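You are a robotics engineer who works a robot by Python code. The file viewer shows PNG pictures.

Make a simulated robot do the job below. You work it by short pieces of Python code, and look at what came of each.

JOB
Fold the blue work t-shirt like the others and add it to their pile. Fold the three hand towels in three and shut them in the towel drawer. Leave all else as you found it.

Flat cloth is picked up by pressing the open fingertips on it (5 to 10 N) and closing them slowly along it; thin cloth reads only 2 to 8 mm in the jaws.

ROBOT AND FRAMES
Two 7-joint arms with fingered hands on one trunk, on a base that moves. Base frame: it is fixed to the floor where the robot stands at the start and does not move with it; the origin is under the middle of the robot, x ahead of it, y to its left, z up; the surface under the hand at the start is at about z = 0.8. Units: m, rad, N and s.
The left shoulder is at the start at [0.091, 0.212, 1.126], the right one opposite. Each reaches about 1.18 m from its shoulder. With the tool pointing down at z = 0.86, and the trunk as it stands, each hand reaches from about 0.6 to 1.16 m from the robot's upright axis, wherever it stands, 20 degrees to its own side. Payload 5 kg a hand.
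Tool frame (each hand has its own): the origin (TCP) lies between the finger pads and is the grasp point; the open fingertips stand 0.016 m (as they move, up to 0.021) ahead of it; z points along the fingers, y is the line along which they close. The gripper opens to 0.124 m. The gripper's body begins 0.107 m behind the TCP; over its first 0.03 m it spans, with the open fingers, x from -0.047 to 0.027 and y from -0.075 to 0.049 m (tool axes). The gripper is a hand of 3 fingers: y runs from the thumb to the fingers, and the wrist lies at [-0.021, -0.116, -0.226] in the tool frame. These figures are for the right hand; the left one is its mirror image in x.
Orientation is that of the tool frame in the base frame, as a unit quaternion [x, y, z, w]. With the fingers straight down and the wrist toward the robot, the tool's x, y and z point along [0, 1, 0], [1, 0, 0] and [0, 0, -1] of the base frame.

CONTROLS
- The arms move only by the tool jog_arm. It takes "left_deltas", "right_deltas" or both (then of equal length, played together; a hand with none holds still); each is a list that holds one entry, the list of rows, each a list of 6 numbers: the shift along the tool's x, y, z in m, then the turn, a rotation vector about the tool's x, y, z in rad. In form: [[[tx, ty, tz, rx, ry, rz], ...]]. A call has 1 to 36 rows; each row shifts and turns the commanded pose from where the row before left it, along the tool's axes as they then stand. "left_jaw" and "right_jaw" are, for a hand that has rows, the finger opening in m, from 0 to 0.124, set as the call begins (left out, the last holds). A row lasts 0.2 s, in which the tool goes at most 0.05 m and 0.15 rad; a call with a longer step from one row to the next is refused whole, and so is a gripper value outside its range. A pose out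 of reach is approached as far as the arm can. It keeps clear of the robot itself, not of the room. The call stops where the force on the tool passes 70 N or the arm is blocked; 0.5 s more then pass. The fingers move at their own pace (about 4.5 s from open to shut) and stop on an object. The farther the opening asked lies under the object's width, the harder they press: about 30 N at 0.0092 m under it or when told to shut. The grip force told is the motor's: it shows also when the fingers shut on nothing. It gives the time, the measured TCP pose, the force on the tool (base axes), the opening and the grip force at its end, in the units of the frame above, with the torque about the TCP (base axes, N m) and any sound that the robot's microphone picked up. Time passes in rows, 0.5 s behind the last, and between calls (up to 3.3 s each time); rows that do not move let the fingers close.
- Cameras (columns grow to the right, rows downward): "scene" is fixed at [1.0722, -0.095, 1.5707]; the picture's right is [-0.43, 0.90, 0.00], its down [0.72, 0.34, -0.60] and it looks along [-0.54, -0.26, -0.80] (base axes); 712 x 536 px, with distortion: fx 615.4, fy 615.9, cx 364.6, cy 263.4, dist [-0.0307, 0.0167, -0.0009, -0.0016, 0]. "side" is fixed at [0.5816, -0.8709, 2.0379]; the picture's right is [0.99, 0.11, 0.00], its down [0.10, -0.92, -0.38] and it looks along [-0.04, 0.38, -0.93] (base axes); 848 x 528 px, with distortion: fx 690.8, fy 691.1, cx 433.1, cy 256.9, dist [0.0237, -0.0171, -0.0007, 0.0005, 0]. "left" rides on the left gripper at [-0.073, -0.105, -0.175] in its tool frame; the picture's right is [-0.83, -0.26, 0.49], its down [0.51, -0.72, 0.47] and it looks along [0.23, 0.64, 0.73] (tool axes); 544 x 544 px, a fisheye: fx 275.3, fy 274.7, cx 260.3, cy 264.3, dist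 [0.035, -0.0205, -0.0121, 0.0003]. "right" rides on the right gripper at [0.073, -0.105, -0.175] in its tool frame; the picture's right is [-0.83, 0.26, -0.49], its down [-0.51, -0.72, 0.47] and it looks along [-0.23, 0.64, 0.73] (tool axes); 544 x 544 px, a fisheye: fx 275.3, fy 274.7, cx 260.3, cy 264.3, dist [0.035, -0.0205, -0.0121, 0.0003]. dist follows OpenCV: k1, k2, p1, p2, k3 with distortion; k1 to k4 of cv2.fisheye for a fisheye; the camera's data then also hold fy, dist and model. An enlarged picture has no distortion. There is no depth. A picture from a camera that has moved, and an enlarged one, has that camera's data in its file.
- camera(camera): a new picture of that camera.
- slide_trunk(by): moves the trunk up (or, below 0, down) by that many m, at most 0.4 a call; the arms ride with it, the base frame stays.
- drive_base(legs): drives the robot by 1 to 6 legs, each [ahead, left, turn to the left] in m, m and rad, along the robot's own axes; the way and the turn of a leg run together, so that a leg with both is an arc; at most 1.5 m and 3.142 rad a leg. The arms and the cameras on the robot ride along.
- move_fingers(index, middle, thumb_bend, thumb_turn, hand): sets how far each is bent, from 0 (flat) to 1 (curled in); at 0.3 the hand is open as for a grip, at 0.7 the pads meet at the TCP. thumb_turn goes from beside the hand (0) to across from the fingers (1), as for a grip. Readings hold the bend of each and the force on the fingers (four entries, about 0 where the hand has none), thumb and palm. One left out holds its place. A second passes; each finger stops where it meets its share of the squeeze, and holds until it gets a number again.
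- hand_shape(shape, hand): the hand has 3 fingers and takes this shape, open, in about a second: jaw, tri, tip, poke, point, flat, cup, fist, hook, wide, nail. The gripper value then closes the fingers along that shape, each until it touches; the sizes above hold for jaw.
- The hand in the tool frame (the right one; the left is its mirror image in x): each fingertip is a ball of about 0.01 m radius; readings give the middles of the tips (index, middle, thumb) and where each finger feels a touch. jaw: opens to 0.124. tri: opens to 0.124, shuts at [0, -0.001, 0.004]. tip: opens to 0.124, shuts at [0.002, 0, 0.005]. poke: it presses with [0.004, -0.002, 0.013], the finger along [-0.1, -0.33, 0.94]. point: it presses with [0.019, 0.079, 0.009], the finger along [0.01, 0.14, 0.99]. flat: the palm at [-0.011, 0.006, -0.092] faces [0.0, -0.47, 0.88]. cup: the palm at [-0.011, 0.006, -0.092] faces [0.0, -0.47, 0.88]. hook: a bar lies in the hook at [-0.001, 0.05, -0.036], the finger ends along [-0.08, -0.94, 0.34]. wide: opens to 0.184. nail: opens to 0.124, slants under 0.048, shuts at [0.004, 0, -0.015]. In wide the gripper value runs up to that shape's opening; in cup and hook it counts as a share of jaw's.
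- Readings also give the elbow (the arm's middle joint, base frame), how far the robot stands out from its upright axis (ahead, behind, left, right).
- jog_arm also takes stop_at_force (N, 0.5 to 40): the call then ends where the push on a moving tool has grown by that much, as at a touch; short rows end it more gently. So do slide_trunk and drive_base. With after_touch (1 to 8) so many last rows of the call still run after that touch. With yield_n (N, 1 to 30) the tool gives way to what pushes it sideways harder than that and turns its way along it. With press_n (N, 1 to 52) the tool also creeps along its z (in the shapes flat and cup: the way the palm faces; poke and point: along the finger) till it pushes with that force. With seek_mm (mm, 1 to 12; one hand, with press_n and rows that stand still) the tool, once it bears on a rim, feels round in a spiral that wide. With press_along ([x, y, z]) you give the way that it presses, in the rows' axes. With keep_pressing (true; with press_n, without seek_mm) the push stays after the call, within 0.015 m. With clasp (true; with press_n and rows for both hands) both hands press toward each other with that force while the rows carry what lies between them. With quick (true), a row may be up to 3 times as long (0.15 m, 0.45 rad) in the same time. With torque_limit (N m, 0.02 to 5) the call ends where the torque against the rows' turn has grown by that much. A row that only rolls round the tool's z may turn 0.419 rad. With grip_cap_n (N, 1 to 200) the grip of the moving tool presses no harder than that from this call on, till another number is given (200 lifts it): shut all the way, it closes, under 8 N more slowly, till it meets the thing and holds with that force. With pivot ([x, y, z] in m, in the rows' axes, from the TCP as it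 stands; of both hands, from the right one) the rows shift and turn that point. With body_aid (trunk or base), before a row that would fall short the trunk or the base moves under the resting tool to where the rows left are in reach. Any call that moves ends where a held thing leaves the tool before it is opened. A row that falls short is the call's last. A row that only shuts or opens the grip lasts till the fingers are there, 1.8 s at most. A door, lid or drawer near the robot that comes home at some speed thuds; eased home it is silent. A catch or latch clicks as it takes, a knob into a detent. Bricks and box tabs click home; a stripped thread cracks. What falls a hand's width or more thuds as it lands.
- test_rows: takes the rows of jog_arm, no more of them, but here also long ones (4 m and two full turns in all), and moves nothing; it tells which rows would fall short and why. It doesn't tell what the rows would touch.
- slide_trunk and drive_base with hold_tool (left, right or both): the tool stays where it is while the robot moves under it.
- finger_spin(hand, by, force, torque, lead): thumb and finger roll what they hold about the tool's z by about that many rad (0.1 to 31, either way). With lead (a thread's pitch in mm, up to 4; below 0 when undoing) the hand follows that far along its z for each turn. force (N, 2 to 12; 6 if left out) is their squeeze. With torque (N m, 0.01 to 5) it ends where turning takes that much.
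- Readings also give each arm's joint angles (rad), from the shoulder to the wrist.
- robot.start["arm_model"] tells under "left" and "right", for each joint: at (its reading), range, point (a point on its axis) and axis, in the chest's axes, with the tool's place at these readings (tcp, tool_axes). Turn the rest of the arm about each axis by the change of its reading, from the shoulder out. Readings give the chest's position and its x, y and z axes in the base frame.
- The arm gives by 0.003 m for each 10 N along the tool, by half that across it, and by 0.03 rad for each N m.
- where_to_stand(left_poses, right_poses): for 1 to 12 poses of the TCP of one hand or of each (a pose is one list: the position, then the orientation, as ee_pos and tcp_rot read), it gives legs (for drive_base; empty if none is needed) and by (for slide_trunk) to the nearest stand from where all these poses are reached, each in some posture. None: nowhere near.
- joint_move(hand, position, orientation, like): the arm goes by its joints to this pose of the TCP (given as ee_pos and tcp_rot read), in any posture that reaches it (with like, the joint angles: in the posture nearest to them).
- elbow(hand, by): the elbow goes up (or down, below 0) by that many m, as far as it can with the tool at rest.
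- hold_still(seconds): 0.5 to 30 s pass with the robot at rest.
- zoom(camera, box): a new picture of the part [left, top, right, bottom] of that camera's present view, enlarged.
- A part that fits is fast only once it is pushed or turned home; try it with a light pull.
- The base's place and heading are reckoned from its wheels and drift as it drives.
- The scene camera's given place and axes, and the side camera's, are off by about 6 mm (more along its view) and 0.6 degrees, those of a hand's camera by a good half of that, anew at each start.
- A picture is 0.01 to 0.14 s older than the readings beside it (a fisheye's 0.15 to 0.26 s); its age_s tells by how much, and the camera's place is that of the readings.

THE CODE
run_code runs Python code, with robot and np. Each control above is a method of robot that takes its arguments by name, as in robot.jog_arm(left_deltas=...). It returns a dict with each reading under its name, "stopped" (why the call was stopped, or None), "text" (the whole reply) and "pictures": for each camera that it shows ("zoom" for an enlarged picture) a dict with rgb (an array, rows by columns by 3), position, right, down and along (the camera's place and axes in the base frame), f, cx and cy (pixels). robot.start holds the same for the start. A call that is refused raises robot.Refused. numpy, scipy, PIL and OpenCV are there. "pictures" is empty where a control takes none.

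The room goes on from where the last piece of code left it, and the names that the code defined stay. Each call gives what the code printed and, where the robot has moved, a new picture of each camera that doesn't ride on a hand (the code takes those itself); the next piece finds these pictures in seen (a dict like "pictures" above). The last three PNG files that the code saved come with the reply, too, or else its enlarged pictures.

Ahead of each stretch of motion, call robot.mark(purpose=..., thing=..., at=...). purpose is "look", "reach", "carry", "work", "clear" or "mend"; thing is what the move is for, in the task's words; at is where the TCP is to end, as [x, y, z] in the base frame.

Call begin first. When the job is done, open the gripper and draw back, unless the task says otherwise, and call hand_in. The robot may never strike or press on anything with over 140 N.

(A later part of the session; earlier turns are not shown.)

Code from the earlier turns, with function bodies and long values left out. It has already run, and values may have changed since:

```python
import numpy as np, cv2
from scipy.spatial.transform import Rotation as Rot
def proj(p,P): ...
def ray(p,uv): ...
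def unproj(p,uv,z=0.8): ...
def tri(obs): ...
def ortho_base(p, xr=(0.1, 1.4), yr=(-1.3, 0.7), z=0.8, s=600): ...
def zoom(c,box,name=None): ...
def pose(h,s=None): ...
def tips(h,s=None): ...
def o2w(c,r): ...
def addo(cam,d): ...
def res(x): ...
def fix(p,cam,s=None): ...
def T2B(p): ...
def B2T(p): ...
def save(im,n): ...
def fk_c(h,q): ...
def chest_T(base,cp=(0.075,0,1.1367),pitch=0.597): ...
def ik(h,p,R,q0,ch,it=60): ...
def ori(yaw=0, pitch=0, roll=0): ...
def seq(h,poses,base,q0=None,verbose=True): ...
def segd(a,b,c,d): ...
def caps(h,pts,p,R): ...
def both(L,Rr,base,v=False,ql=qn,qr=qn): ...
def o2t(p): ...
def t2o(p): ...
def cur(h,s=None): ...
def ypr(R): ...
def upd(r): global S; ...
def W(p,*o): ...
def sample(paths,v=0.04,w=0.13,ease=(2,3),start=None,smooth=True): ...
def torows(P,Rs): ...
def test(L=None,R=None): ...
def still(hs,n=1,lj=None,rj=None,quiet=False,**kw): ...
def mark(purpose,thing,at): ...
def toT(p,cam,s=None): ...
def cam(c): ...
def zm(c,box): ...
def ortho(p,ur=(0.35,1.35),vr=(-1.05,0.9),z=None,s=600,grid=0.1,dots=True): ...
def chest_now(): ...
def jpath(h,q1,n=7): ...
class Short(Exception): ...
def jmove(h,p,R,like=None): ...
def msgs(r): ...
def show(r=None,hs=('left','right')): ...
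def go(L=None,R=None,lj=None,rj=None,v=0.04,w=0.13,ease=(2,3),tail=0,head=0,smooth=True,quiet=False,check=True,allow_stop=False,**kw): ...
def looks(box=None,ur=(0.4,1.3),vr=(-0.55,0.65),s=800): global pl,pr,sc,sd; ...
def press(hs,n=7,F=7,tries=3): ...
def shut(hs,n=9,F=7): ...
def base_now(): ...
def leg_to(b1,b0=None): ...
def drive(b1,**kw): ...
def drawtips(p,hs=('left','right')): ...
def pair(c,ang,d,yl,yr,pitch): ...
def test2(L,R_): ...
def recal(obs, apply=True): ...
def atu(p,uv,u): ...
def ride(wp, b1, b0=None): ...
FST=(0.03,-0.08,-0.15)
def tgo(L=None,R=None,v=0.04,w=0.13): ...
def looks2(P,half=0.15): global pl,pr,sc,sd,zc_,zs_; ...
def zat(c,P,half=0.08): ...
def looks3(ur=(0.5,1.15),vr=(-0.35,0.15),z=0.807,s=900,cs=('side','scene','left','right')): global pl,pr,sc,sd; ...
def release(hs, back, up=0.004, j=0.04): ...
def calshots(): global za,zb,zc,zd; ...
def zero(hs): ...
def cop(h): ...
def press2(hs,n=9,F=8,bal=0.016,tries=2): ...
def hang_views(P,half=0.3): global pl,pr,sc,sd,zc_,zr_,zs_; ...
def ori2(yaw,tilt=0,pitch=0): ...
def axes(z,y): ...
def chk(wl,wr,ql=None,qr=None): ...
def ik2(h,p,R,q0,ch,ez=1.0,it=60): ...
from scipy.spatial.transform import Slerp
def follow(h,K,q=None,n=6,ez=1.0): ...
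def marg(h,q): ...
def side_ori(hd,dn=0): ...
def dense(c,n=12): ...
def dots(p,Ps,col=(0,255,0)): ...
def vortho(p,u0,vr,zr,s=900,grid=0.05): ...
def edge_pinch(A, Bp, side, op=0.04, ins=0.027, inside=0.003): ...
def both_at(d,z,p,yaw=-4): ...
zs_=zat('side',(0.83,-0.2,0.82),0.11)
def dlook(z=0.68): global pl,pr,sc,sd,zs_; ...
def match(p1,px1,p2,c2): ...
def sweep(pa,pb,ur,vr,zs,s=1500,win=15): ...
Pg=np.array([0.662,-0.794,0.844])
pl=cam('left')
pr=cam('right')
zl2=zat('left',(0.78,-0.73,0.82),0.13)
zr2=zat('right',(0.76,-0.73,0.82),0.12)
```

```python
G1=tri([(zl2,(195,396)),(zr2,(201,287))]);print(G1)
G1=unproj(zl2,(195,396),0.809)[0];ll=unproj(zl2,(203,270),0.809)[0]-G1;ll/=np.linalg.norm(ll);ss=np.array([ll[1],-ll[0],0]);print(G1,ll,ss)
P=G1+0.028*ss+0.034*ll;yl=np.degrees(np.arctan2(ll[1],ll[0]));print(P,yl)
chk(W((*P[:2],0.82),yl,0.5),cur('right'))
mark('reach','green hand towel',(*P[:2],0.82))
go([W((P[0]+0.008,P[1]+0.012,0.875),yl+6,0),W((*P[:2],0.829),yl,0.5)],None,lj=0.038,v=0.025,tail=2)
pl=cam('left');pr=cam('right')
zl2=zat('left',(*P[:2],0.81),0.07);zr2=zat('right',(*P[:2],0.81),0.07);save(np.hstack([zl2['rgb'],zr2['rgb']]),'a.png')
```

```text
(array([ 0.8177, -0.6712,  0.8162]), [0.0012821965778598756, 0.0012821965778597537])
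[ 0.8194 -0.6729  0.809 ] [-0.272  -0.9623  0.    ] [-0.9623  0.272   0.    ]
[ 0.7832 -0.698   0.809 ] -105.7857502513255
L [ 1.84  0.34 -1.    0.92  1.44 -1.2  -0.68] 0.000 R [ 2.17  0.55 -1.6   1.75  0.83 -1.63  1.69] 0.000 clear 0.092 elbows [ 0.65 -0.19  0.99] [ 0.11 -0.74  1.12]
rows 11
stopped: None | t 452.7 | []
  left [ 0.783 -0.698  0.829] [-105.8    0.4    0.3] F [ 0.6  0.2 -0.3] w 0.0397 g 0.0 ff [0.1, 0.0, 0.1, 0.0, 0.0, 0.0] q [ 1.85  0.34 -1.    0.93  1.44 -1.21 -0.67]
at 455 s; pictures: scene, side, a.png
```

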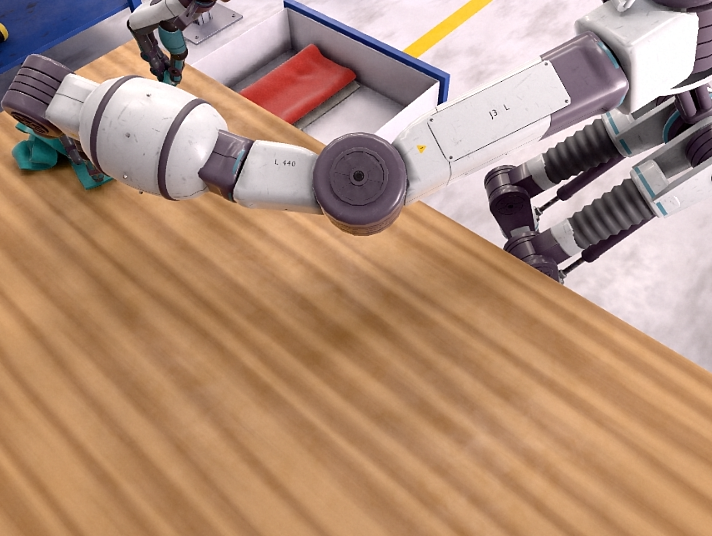

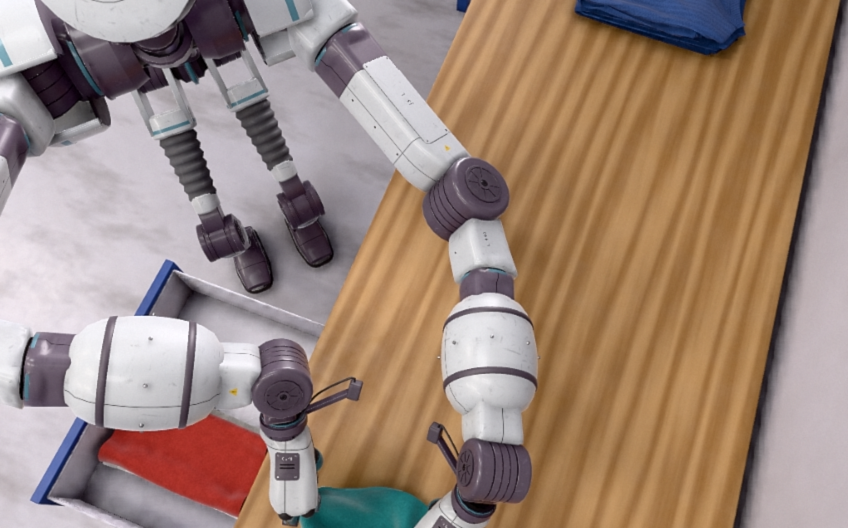

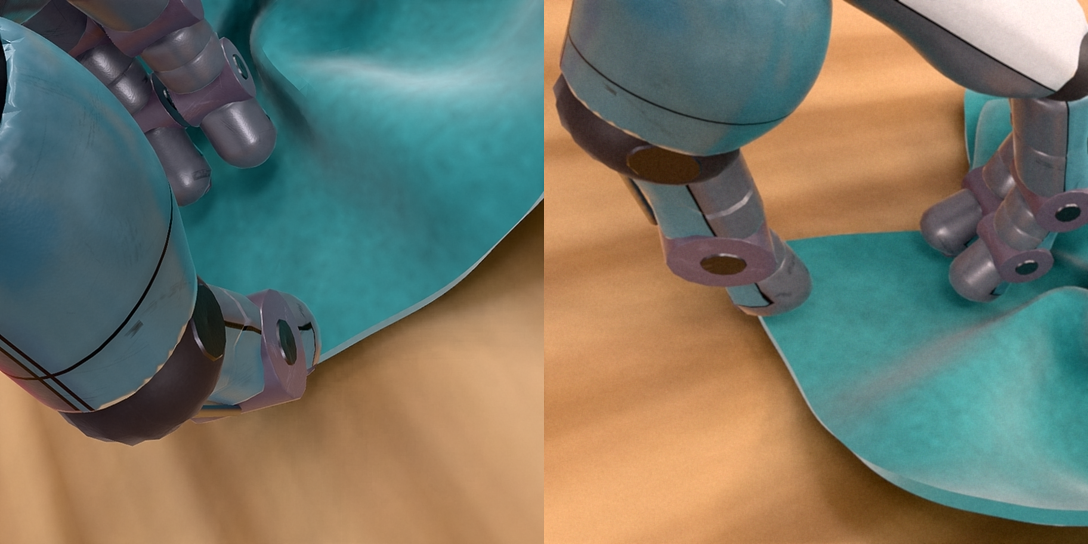

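```python
ok=press2(['left']);print(ok)
if ok: shut(['left'])
pl=cam('left');pr=cam('right')
zl2=zat('left',(*P[:2],0.81),0.07);zr2=zat('right',(*P[:2],0.81),0.07);save(np.hstack([zl2['rgb'],zr2['rgb']]),'a.png')
```

```text
stopped: None | t 461.1 | []
  left [ 0.783 -0.699  0.82 ] [-105.8    0.5    0.5] F [ 0.5 -0.8  7.8] w 0.0335 g 0.8 ff [0.1, 0.0, 0.1, 0.0, 0.1, 0.0] q [ 1.84  0.34 -1.    0.92  1.43 -1.2  -0.68]
  centre of pressure (x,y,F) {'left': array([-0.005, -0.012,  8.089])}
True
stopped: None | t 463.7 | []
  left [ 0.782 -0.699  0.821] [-105.8    0.6    0.4] F [-1.8  0.9  7.6] w 0.0035 g 29.6 ff [0.1, 0.0, 0.1, 0.0, 0.0, 0.1] q [ 1.84  0.34 -0.99  0.92  1.43 -1.2  -0.68]
at 466 s; pictures: scene, side, a.png
```

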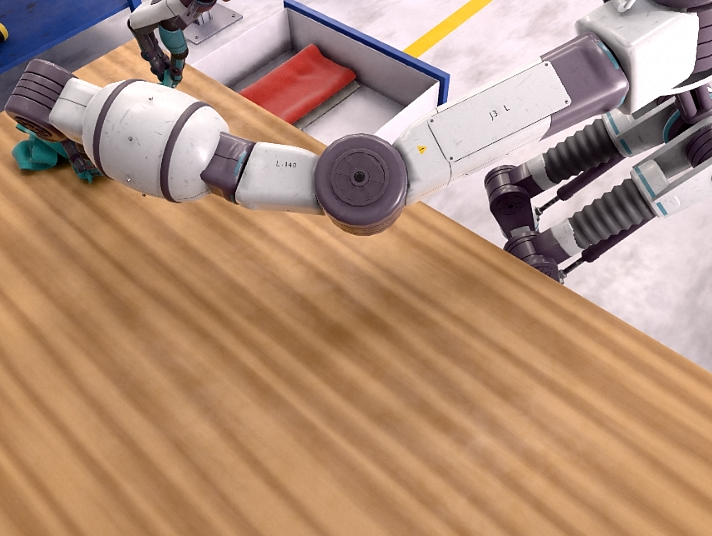

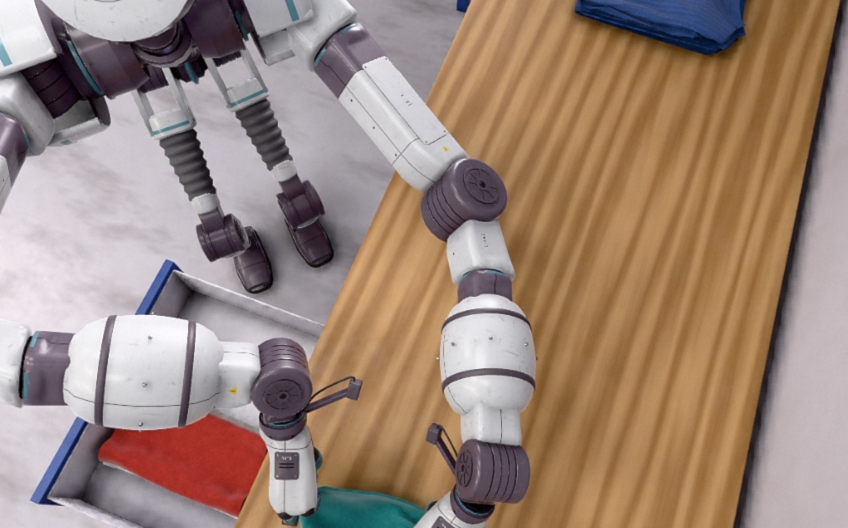

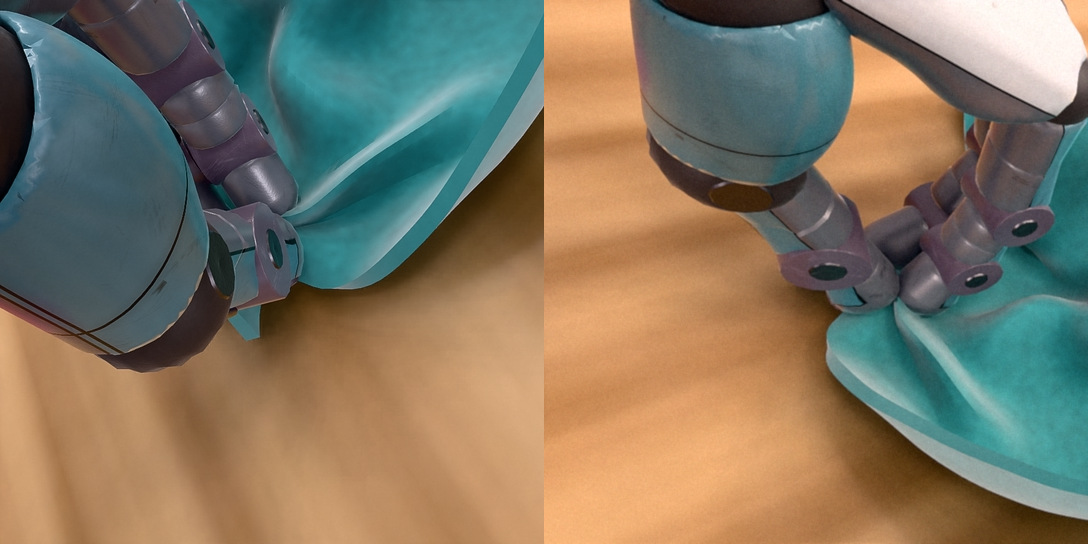

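```python
mark('carry','green hand towel',(0.79,-0.69,0.93))
go([W((0.784,-0.698,0.85),-104,2),W((0.795,-0.685,0.93),-92,8)],[W((0.583,-0.71,0.91),-73,6),W((0.575,-0.73,0.965),-75,8)],v=0.025)
pl=cam('left');pr=cam('right')
zl2=zat('left',cur('left')[0],0.07);zr2=zat('right',cur('left')[0],0.07);save(np.hstack([zl2['rgb'],zr2['rgb']]),'b.png');save(np.hstack([pl['rgb'],pr['rgb']]),'a.png')
```

```text
rows 7
stopped: None | t 468.9 | []
  left [ 0.797 -0.684  0.924] [-91.9   7.7  -0.4] F [ 0.6  0.4 -0.4] w 0.0027 g 30.0 ff [0.1, 0.1, 0.0, 0.0, 0.0, 0.0] q [ 1.87  0.46 -0.95  1.16  1.35 -1.14 -0.31]
  right [ 0.576 -0.73   0.964] [-74.8   7.7  -0.1] F [0.6 0.6 0. ] w 0.0 g 30.1 ff [0.1, 0.0, 0.1, 0.0, 0.0, 0.0] q [ 2.59  0.5  -2.03  1.74  1.12 -1.42  1.83]
at 469 s; pictures: scene, side, b.png, a.png
```

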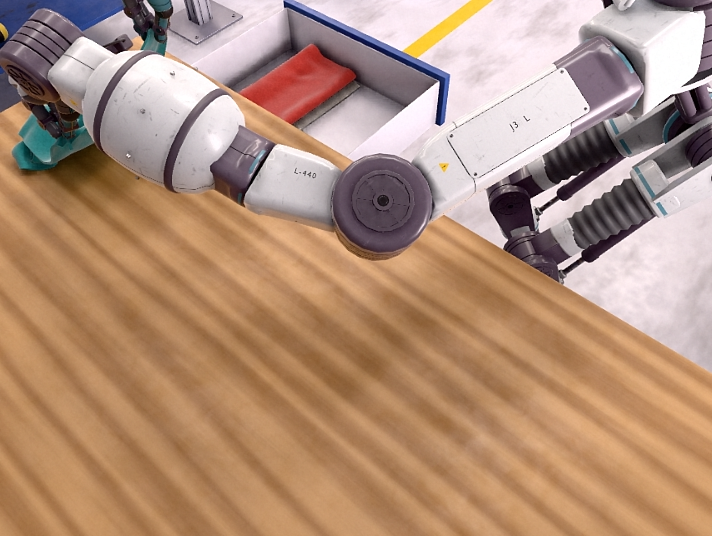

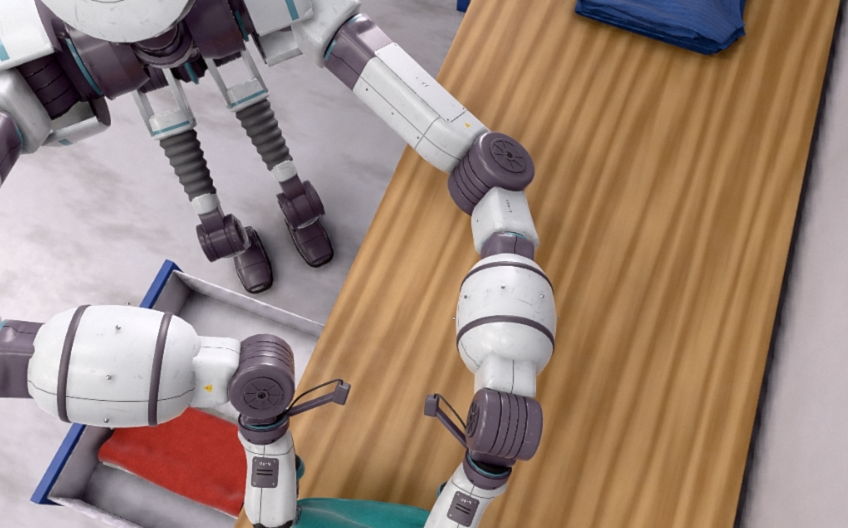

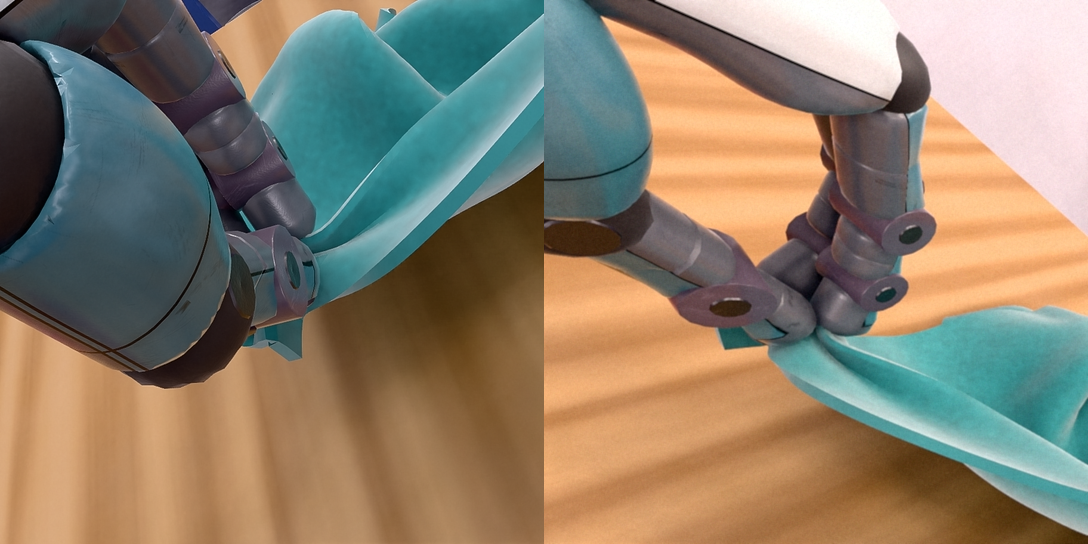

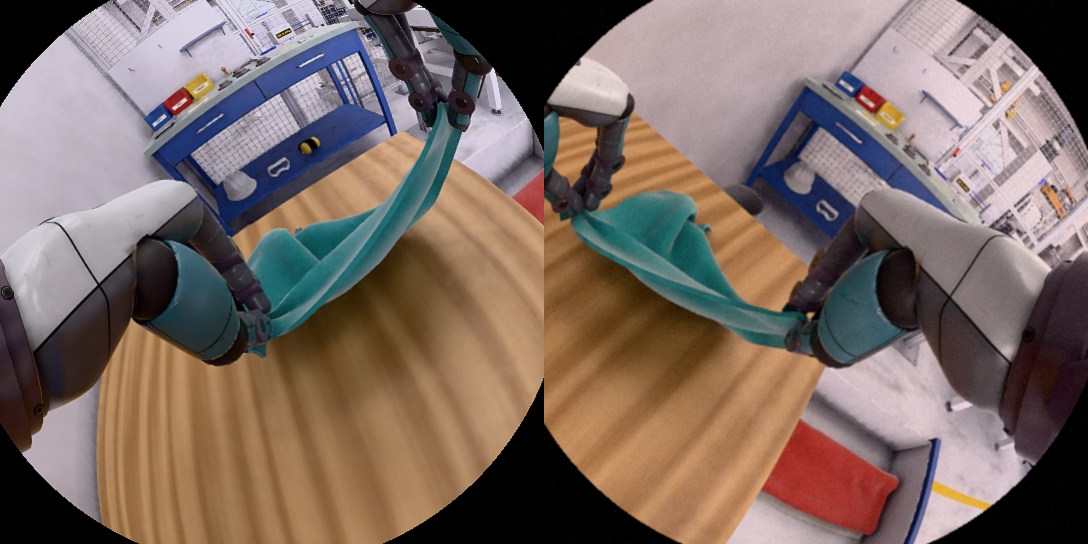

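```python
HL=W((0.72,0.022,1.315),0,38);HR=W((0.72,-0.218,1.335),0,38)
eL_,eR_=ride(HL,FST),ride(HR,FST);print(np.round(eL_[0],3),ypr(eL_[1]),np.round(eR_[0],3))
def pr2(c,an,d,y,p,dz=0.025):
    a,b=pair(c,an,d,y,y,p);return a,(b[0]+[0,0,dz],b[1])
K=[pr2((0.69,-0.70,1.05),22,0.234,-70,17),pr2((0.665,-0.63,1.21),38,0.238,-52,29),(eL_,eR_)]
for k in K: chk(*k)
mark('carry','green hand towel',eL_[0])
go([k[0] for k in K],[k[1] for k in K],v=0.03)
c_=(eL_[0]+eR_[0])/2
hang_views(c_-[0,0,0.22],0.42)
```

```text
[ 0.656 -0.378  1.315] [-35.  38.   0.] [ 0.518 -0.575  1.335]
L [ 1.94  0.6  -0.96  1.48  1.04 -1.11  0.3 ] 0.000 R [ 2.35  0.58 -1.53  1.76  0.8  -1.71  1.53] 0.000 clear 0.042 elbows [ 0.7  -0.08  1.05] [ 0.09 -0.74  1.2 ]
L [ 2.1   0.76 -0.97  1.85  0.81 -1.33  0.81] 0.000 R [ 2.36  0.63 -1.25  1.89  0.72 -1.63  1.21] 0.000 clear 0.045 elbows [ 0.72 -0.01  1.12] [ 0.06 -0.74  1.21]
L [ 2.45  0.96 -1.07  2.27  0.85 -1.74  1.18] 0.000 R [ 2.42  0.66 -1.06  2.11  0.83 -1.6   1.13] 0.000 clear 0.046 elbows [0.71 0.1  1.22] [ 0.04 -0.74  1.24]
rows 21
stopped: None | t 473.9 | []
  left [ 0.653 -0.378  1.315] [-35.   38.5  -0. ] F [ 0.8  0.1 -0.1] w 0.0005 g 29.4 ff [0.0, 0.0, 0.0, 0.1, 0.0, 0.0] q [ 2.22  0.86 -0.79  2.28  0.74 -1.87  1.06]
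  right [ 0.518 -0.573  1.334] [-35.2  38.4  -0.4] F [-0.  -0.2 -0.7] w 0.0 g 29.4 ff [0.0, 0.0, 0.0, 0.1, 0.0, 0.0] q [ 2.64  0.72 -1.32  2.12  0.91 -1.46  1.27]
at 477 s; pictures: scene, side, a.png, b.png, c.png
```

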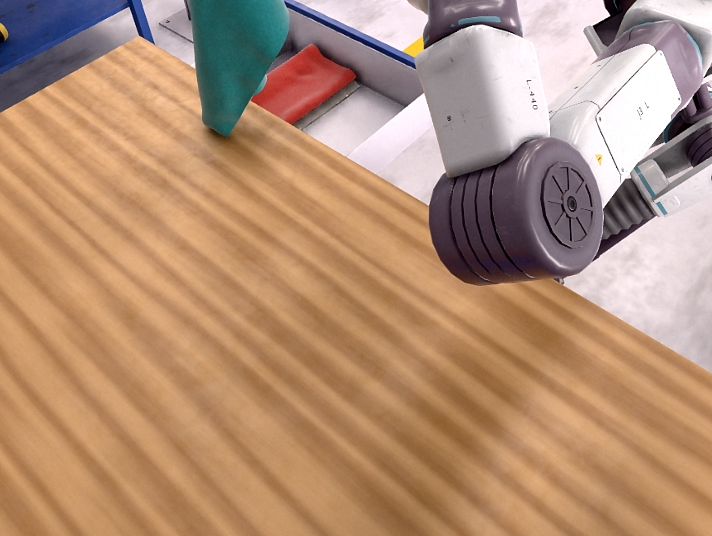

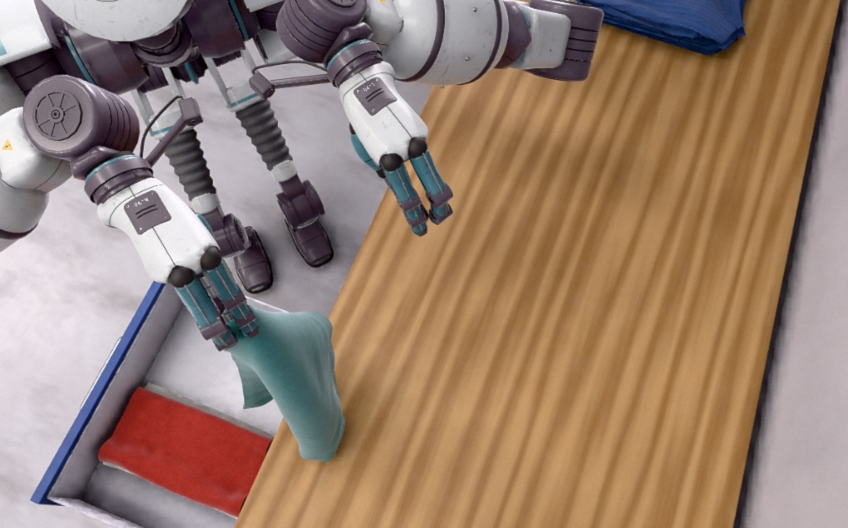

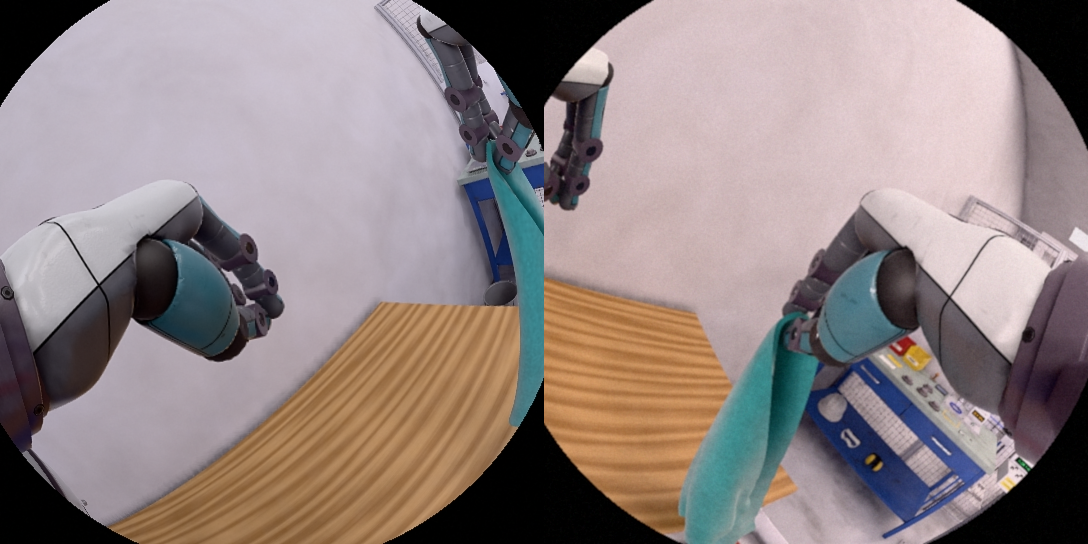

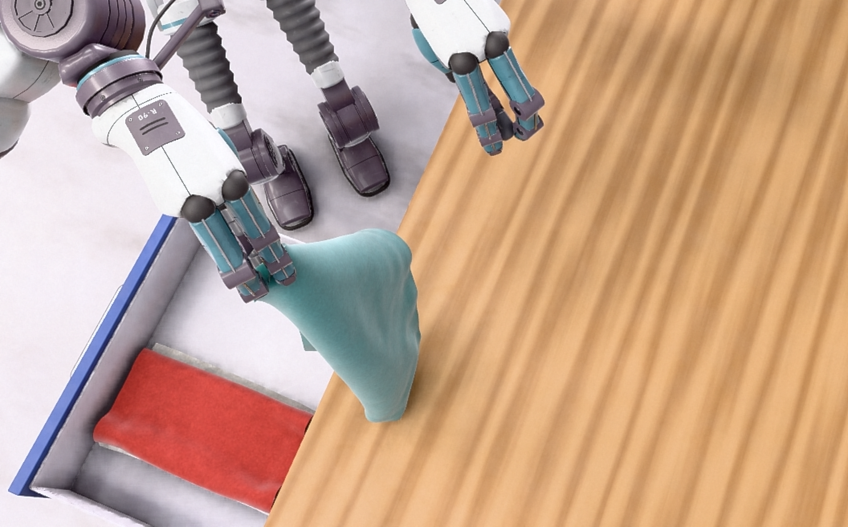

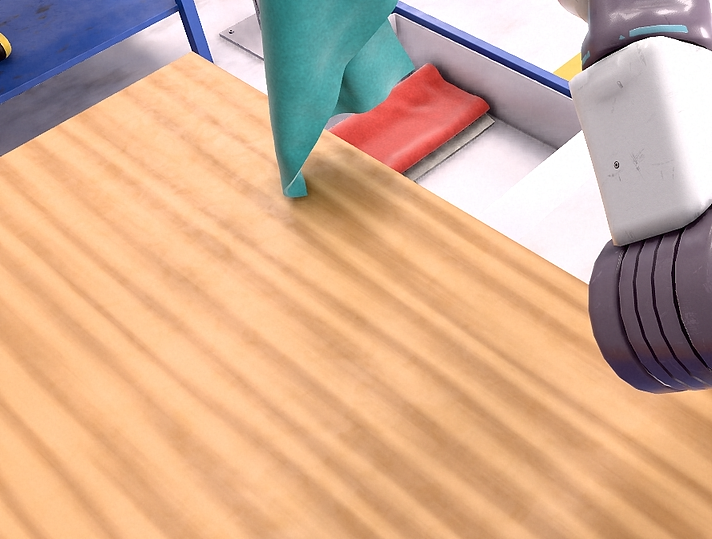

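```python
mark('carry','green hand towel',HR[0])
drive(FST)
still_t=None
pR_=cur('right')[0]
hang_views(pR_-[0,0,0.25],0.36)
zl_=zat('left',pR_-[0,0,0.22],0.2);zr_=zat('right',pR_-[0,0,0.25],0.12);save(np.hstack([zl_['rgb'],zr_['rgb']]),'a.png')
```

```text
stopped: stopped in leg 1: the held thing left the tool; the commanded pose is now the measured one | t 479.1 | ['stopped in leg 1: the held thing left the tool; the commanded pose is now the measured one']
  left [ 0.654 -0.379  1.314] [-34.9  38.4  -0.1] F [ 0.8 -0.  -0.1] w 0.0 g 2.7 ff [0.0, 0.0, 0.0, 0.0, 0.0, 0.0] q [ 2.22  0.86 -0.79  2.28  0.74 -1.87  1.05]
  right [ 0.518 -0.573  1.333] [-35.3  38.3  -0.3] F [-0.1 -0.  -0.5] w 0.0 g 30.4 ff [0.1, 0.0, 0.0, 0.0, 0.1, 0.0] q [ 2.64  0.72 -1.32  2.12  0.91 -1.46  1.27]
base [ 0.0323 -0.066  -0.7612]
at 482 s; pictures: scene, side, b.png, c.png, a.png
```

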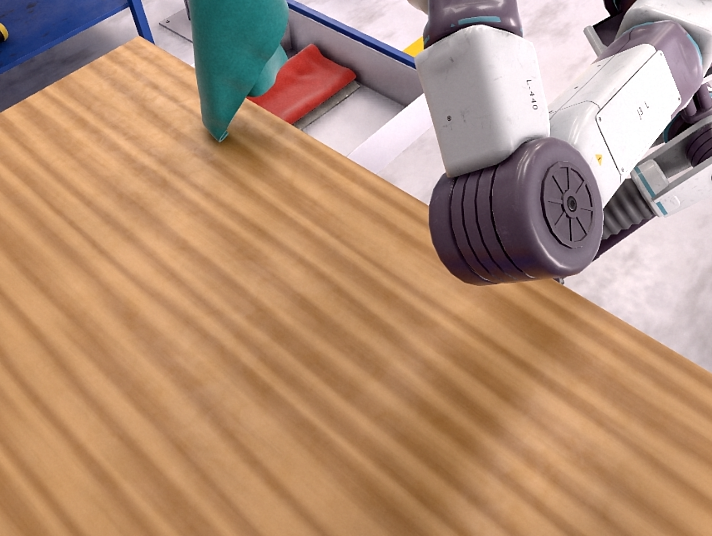

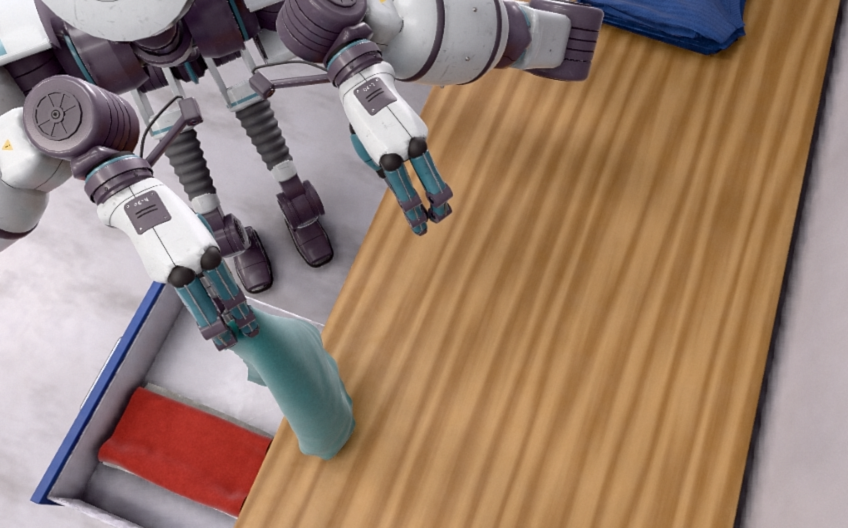

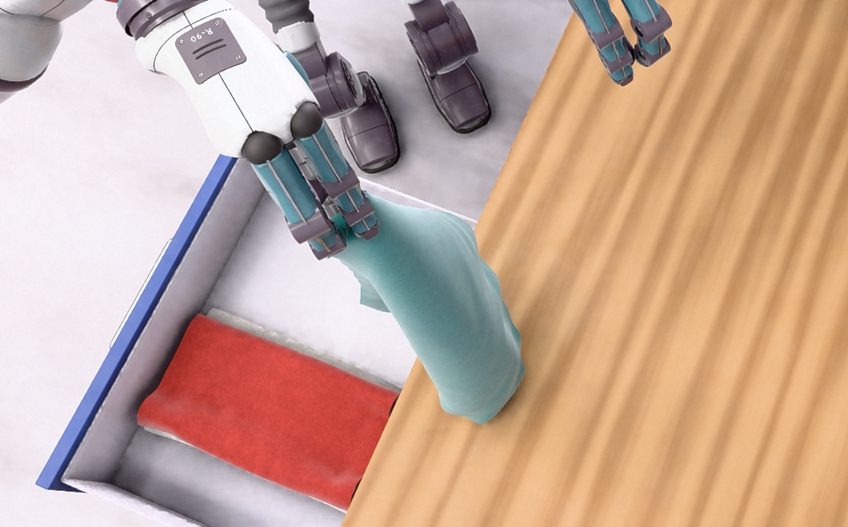

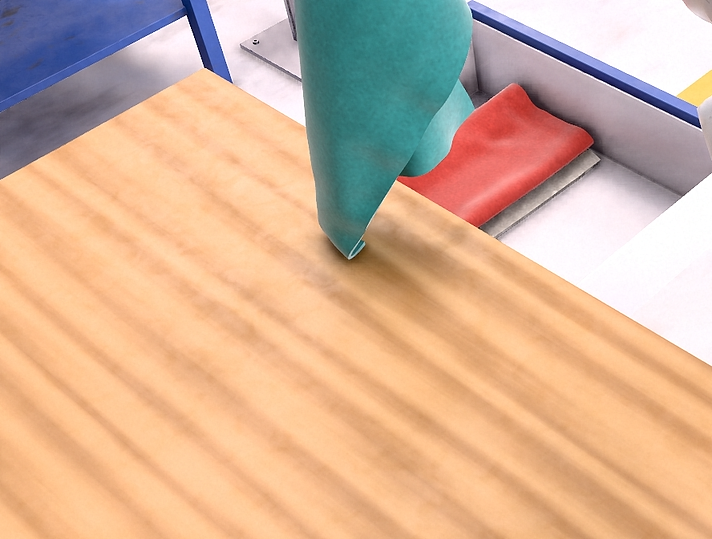

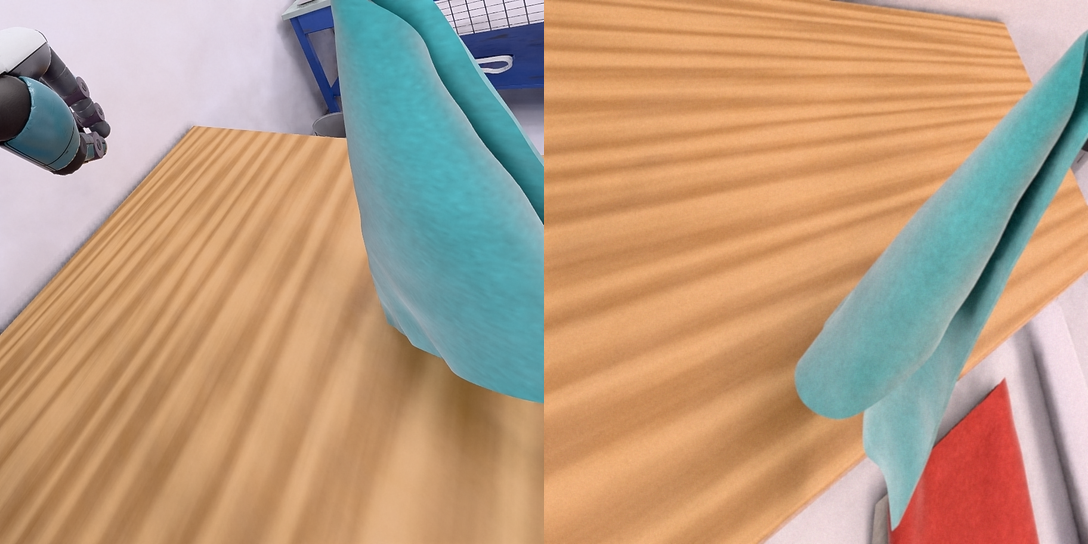

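```python
drive(FST)
pR_=cur('right')[0]
hang_views(pR_-[0,0,0.25],0.36)
zl_=zat('left',pR_-[0,0,0.25],0.16);zr_=zat('right',pR_-[0,0,0.27],0.12);save(np.hstack([zl_['rgb'],zr_['rgb']]),'a.png')
```

```text
stopped: None | t 484.5 | []
  left [0.716 0.022 1.314] [ 0.1 38.4 -0. ] F [ 0.8  0.5 -0.1] w 0.0 g 3.1 ff [0.0, 0.1, 0.0, 0.0, 0.0, 0.0] q [ 2.22  0.86 -0.79  2.28  0.74 -1.87  1.05]
  right [ 0.716 -0.215  1.333] [-0.3 38.3 -0.3] F [-0.1 -0.  -0.4] w 0.0 g 30.1 ff [0.1, 0.1, 0.0, 0.1, 0.1, 0.0] q [ 2.64  0.72 -1.32  2.12  0.91 -1.46  1.27]
base [ 0.0233 -0.0849 -0.1512]
at 489 s; pictures: scene, side, b.png, c.png, a.png
```

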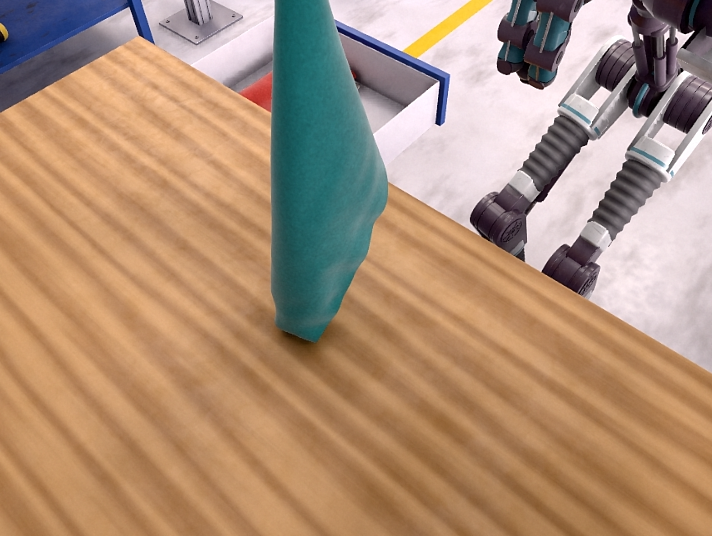

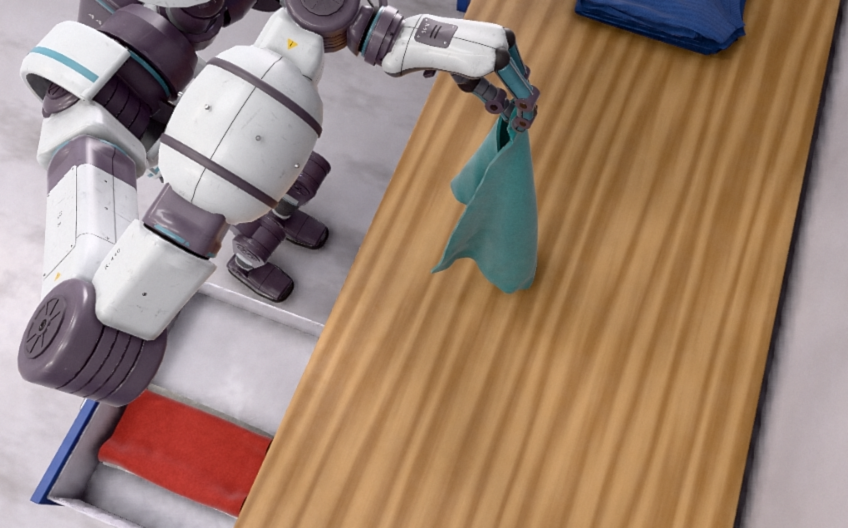

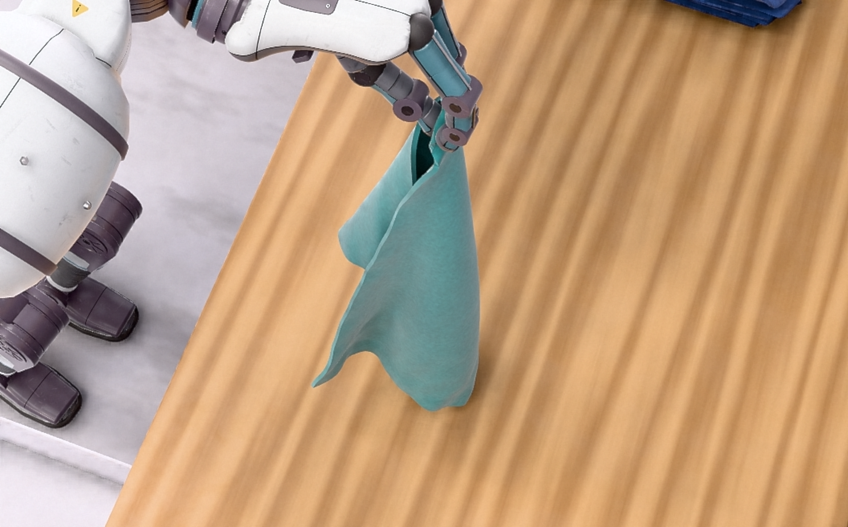

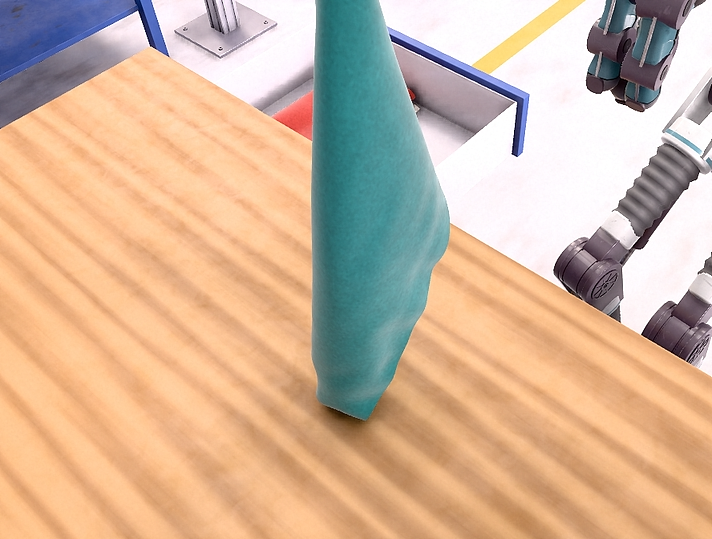

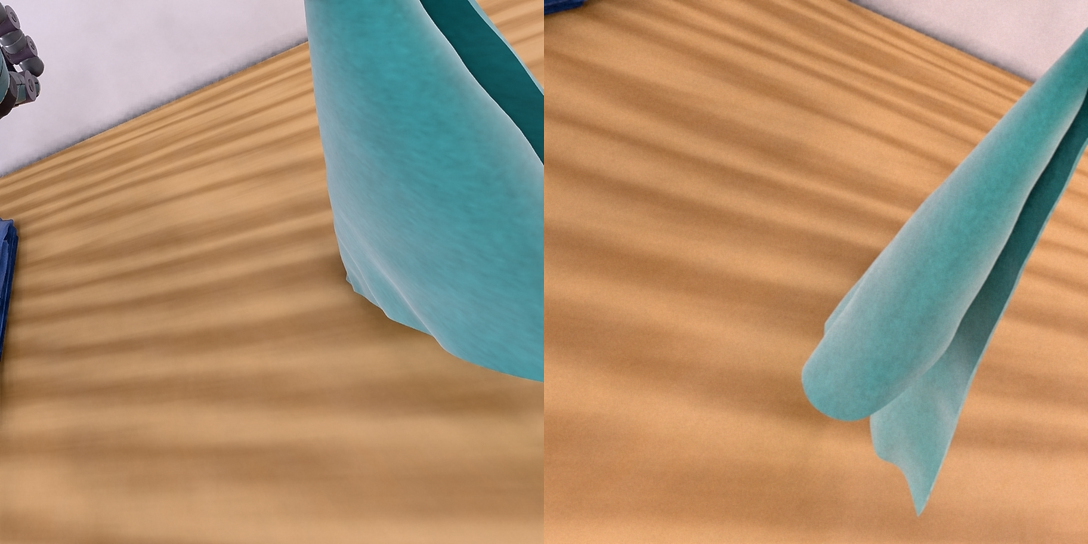

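```python
zs5=zat('side',(0.66,-0.2,1.08),0.09);zr5=zat('right',(0.65,-0.2,1.07),0.07);zc5=zat('scene',(0.66,-0.18,1.06),0.10);zl5=zm('left',(440,330,544,434))
save(np.hstack([zr5['rgb'],zl5['rgb']]),'a.png');save(zs5['rgb'],'b.png');save(zc5['rgb'],'c.png')
print('LC',tri([(zs_,(313,386)),(zr_,(375,515))]))
match(zs_,[(342,228),(339,238),(345,254),(355,263),(365,268)],zr_,[(258,375),(262,398),(275,412),(300,420),(330,412),(365,385),(395,355)])
```

```text
LC (array([ 0.6365, -0.2938,  0.8762]), [0.0028243786677349214, 0.0028243786677349535])
  (342, 228) [ 0.628 -0.195  1.063] 0.0011 [330. 412.]
  (339, 238) [ 0.629 -0.199  1.05 ] 0.0038 [330. 412.]
  (345, 254) [ 0.636 -0.202  1.026] 0.0032 [330. 412.]
  (355, 263) [ 0.648 -0.215  1.037] 0.0 [366. 384.]
  (365, 268) [ 0.651 -0.185  0.972] 0.0 [294. 418.]
at 490 s; pictures: a.png, b.png, c.png
```

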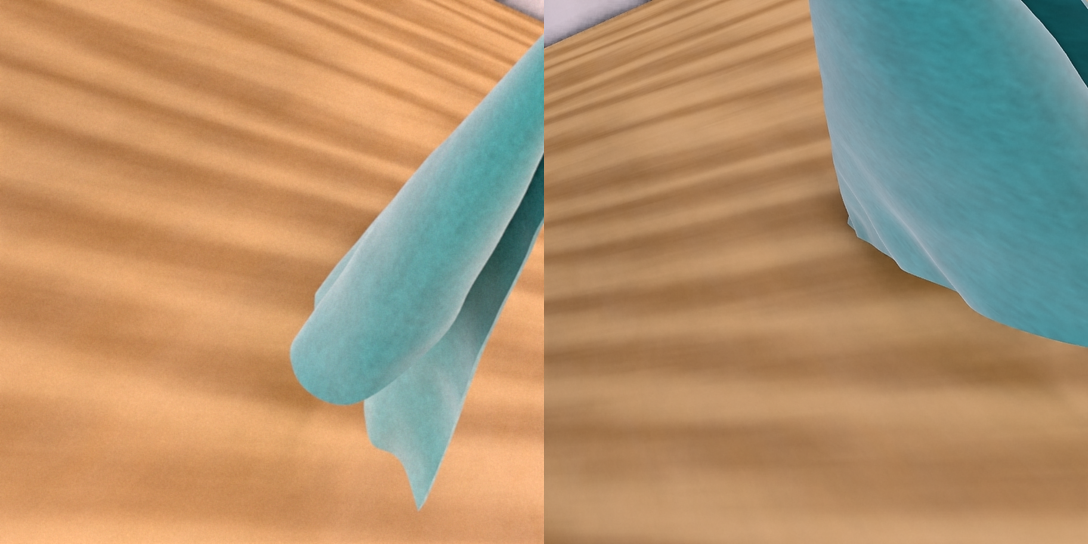

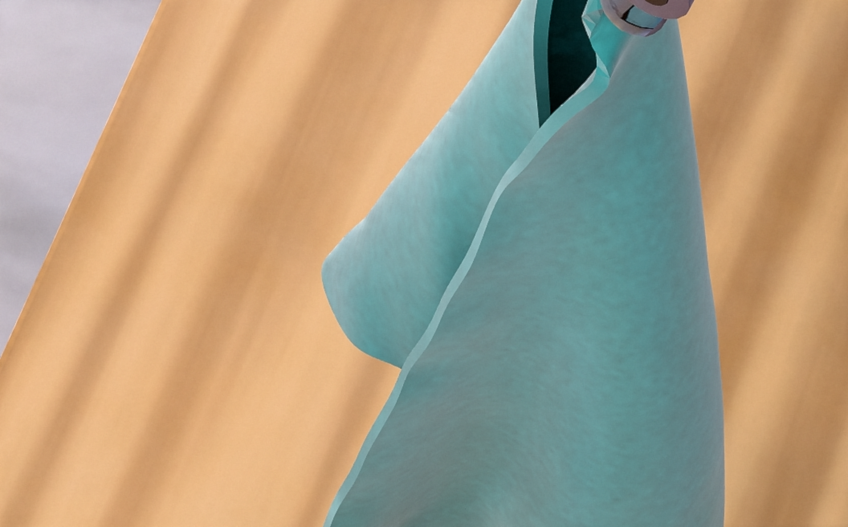

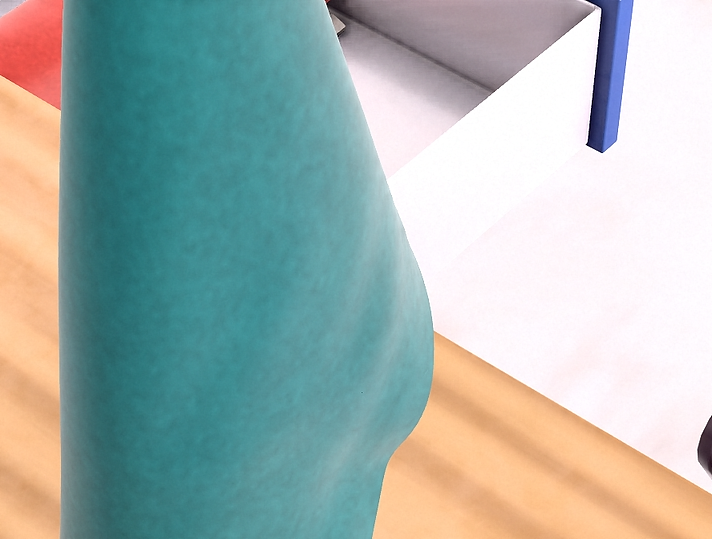

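```python
rc5=[(316,303),(300,327),(291,350),(295,375),(312,395),(345,404),(380,392),(415,364),(445,330),(462,295)]
print('left');match(zl5,[(415,292),(435,311),(470,326),(505,338),(540,346)],zr5,rc5)
print('scene');match(zc5,[(388,460),(400,443),(417,422),(429,392),(433,350)],zr5,rc5)
print('side');match(zs5,[(323,265),(328,300),(340,330),(358,350),(380,360),(400,368)],zr5,rc5[5:])
ap=cur('right')[0]+cur('right')[1].apply([0,0,0.004])
print('cone rho');
for px in rc5:
    d=ray(zr5,px)[0];c=zr5['position'];o=[]
    for rho in (0.275,0.29,0.305):
        b_=d@(c-ap);t=-b_+np.sqrt(b_*b_-((c-ap)@(c-ap)-rho*rho));o.append(np.round(c+t*d,3))
    print(px,o)
```

```text
left
  (415, 292) [ 0.667 -0.143  1.003] 0.0 [300. 328.]
  (435, 311) [ 0.662 -0.145  0.995] 0.0001 [292. 347.]
  (470, 326) [ 0.654 -0.152  1.   ] 0.0001 [294. 366.]
  (505, 338) [ 0.649 -0.16   1.   ] 0.0 [300. 381.]
  (540, 346) [ 0.645 -0.169  1.002] 0.0001 [310. 392.]
scene
  (388, 460) [ 0.659 -0.166  0.963] 0.0 [304. 386.]
  (400, 443) [ 0.657 -0.161  0.975] 0.0 [300. 381.]
  (417, 422) [ 0.669 -0.143  1.01 ] 0.0 [307. 317.]
  (429, 392) [ 0.653 -0.151  1.008] 0.0 [293. 362.]
  (433, 350) [ 0.644 -0.155  1.022] 0.0 [296. 376.]
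side
  (323, 265) [ 0.627 -0.2    1.062] 0.0037 [380. 392.]
  (328, 300) [ 0.631 -0.204  1.045] 0.0045 [380. 392.]
  (340, 330) [ 0.636 -0.206  1.029] 0.0039 [380. 392.]
  (358, 350) [ 0.642 -0.207  1.017] 0.0018 [380. 392.]
  (380, 360) [ 0.652 -0.22   1.04 ] 0.0 [426. 351.]
  (400, 368) [ 0.661 -0.226  1.051] 0.0 [449. 321.]
cone rho
(316, 303) [array([ 0.651, -0.144,  1.073]), array([ 0.658, -0.144,  1.056]), array([ 0.664, -0.144,  1.038])]
(300, 327) [array([ 0.642, -0.143,  1.076]), array([ 0.648, -0.143,  1.058]), array([ 0.654, -0.143,  1.041])]
(291, 350) [array([ 0.634, -0.145,  1.078]), array([ 0.64 , -0.145,  1.06 ]), array([ 0.646, -0.145,  1.042])]
(295, 375) [array([ 0.627, -0.153,  1.078]), array([ 0.633, -0.154,  1.06 ]), array([ 0.638, -0.154,  1.042])]
(312, 395) [array([ 0.623, -0.165,  1.077]), array([ 0.628, -0.166,  1.059]), array([ 0.633, -0.168,  1.041])]
(345, 404) [array([ 0.622, -0.182,  1.075]), array([ 0.627, -0.184,  1.057]), array([ 0.632, -0.186,  1.039])]
(380, 392) [array([ 0.627, -0.197,  1.071]), array([ 0.632, -0.2  ,  1.054]), array([ 0.638, -0.203,  1.036])]
(415, 364) [array([ 0.638, -0.21 ,  1.067]), array([ 0.644, -0.214,  1.05 ]), array([ 0.649, -0.217,  1.033])]
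(445, 330) [array([ 0.653, -0.222,  1.063]), array([ 0.659, -0.226,  1.047]), array([ 0.665, -0.23 ,  1.03 ])]
(462, 295) [array([ 0.669, -0.227,  1.06 ]), array([ 0.676, -0.23 ,  1.044]), array([ 0.682, -0.234,  1.028])]
at 490 s; pictures: none, as the robot has not moved
```

```python
def side_oriL(hd,dn=0):
    hd=np.radians(hd);dn=np.radians(dn);return axes([np.cos(hd)*np.cos(dn),np.sin(hd)*np.cos(dn),-np.sin(dn)],[-np.sin(hd),np.cos(hd),0])
pR0,RR0=cur('right');pRn=np.array([0.93,-0.13,1.40]);dy=-33
Rz=Rot.from_rotvec([0,0,np.radians(dy)]);wr=W(pRn,Rz*RR0)
E2=pRn+Rz.apply(np.array([0.658,-0.195,1.085])-pR0);Re2=Rz*side_oriL(-8,18);z2_=Re2.apply([0,0,1])
KR=[W(pR0+0.6*(pRn-pR0)+[0,-0.015,0],Rot.from_rotvec([0,0,np.radians(dy*0.6)])*RR0),wr]
KL=[W((0.74,0.05,1.24),Slerp([0,1],Rot.concatenate([cur('left')[1],Re2]))(0.6)),W(E2-0.075*z2_,Re2)]
print(E2,KL[-1][0])
for o in follow('left',KL+[W(E2,Re2)],ez=0): print('  ',np.round(o[0],2),'%.3f'%o[1],np.round(o[2][3],2))
chk(KL[0],KR[0]);chk(KL[1],KR[1]);chk(W(E2,Re2),wr,ql=o[0]);print(tgo(KL,KR))
```

```text
[ 0.8916 -0.0818  1.1518] [ 0.8377 -0.035   1.175 ]
   [ 2.08  1.13 -0.91  2.41  0.71 -1.59  1.98] 0.000 [0.44 0.5  1.13]
   [ 1.43  0.44 -0.35  2.25  0.11 -1.68  1.94] 0.000 [0.52 0.26 0.86]
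   [ 1.36  0.15 -0.26  2.1  -0.11 -1.56  1.7 ] 0.000 [0.51 0.13 0.81]
L [ 2.03  1.13 -0.86  2.4   0.7  -1.59  1.95] 0.000 R [ 2.52  0.35 -1.23  1.68  0.61 -1.76  1.2 ] 0.000 clear 0.094 elbows [0.44 0.49 1.12] [ 0.49 -0.5   1.29]
L [ 1.42  0.43 -0.33  2.24  0.1  -1.67  1.91] 0.000 R [ 2.53  0.05 -1.24  1.22  0.42 -1.81  1.16] 0.000 clear 0.080 elbows [0.52 0.25 0.85] [ 0.53 -0.36  1.31]
L [ 1.36  0.16 -0.25  2.09 -0.1  -1.55  1.7 ] 0.000 R [ 2.53  0.05 -1.24  1.22  0.42 -1.81  1.16] 0.000 clear 0.087 elbows [0.51 0.13 0.81] [ 0.53 -0.36  1.31]
(14, ['every row is in reach'])
at 490 s; pictures: scene, side
```

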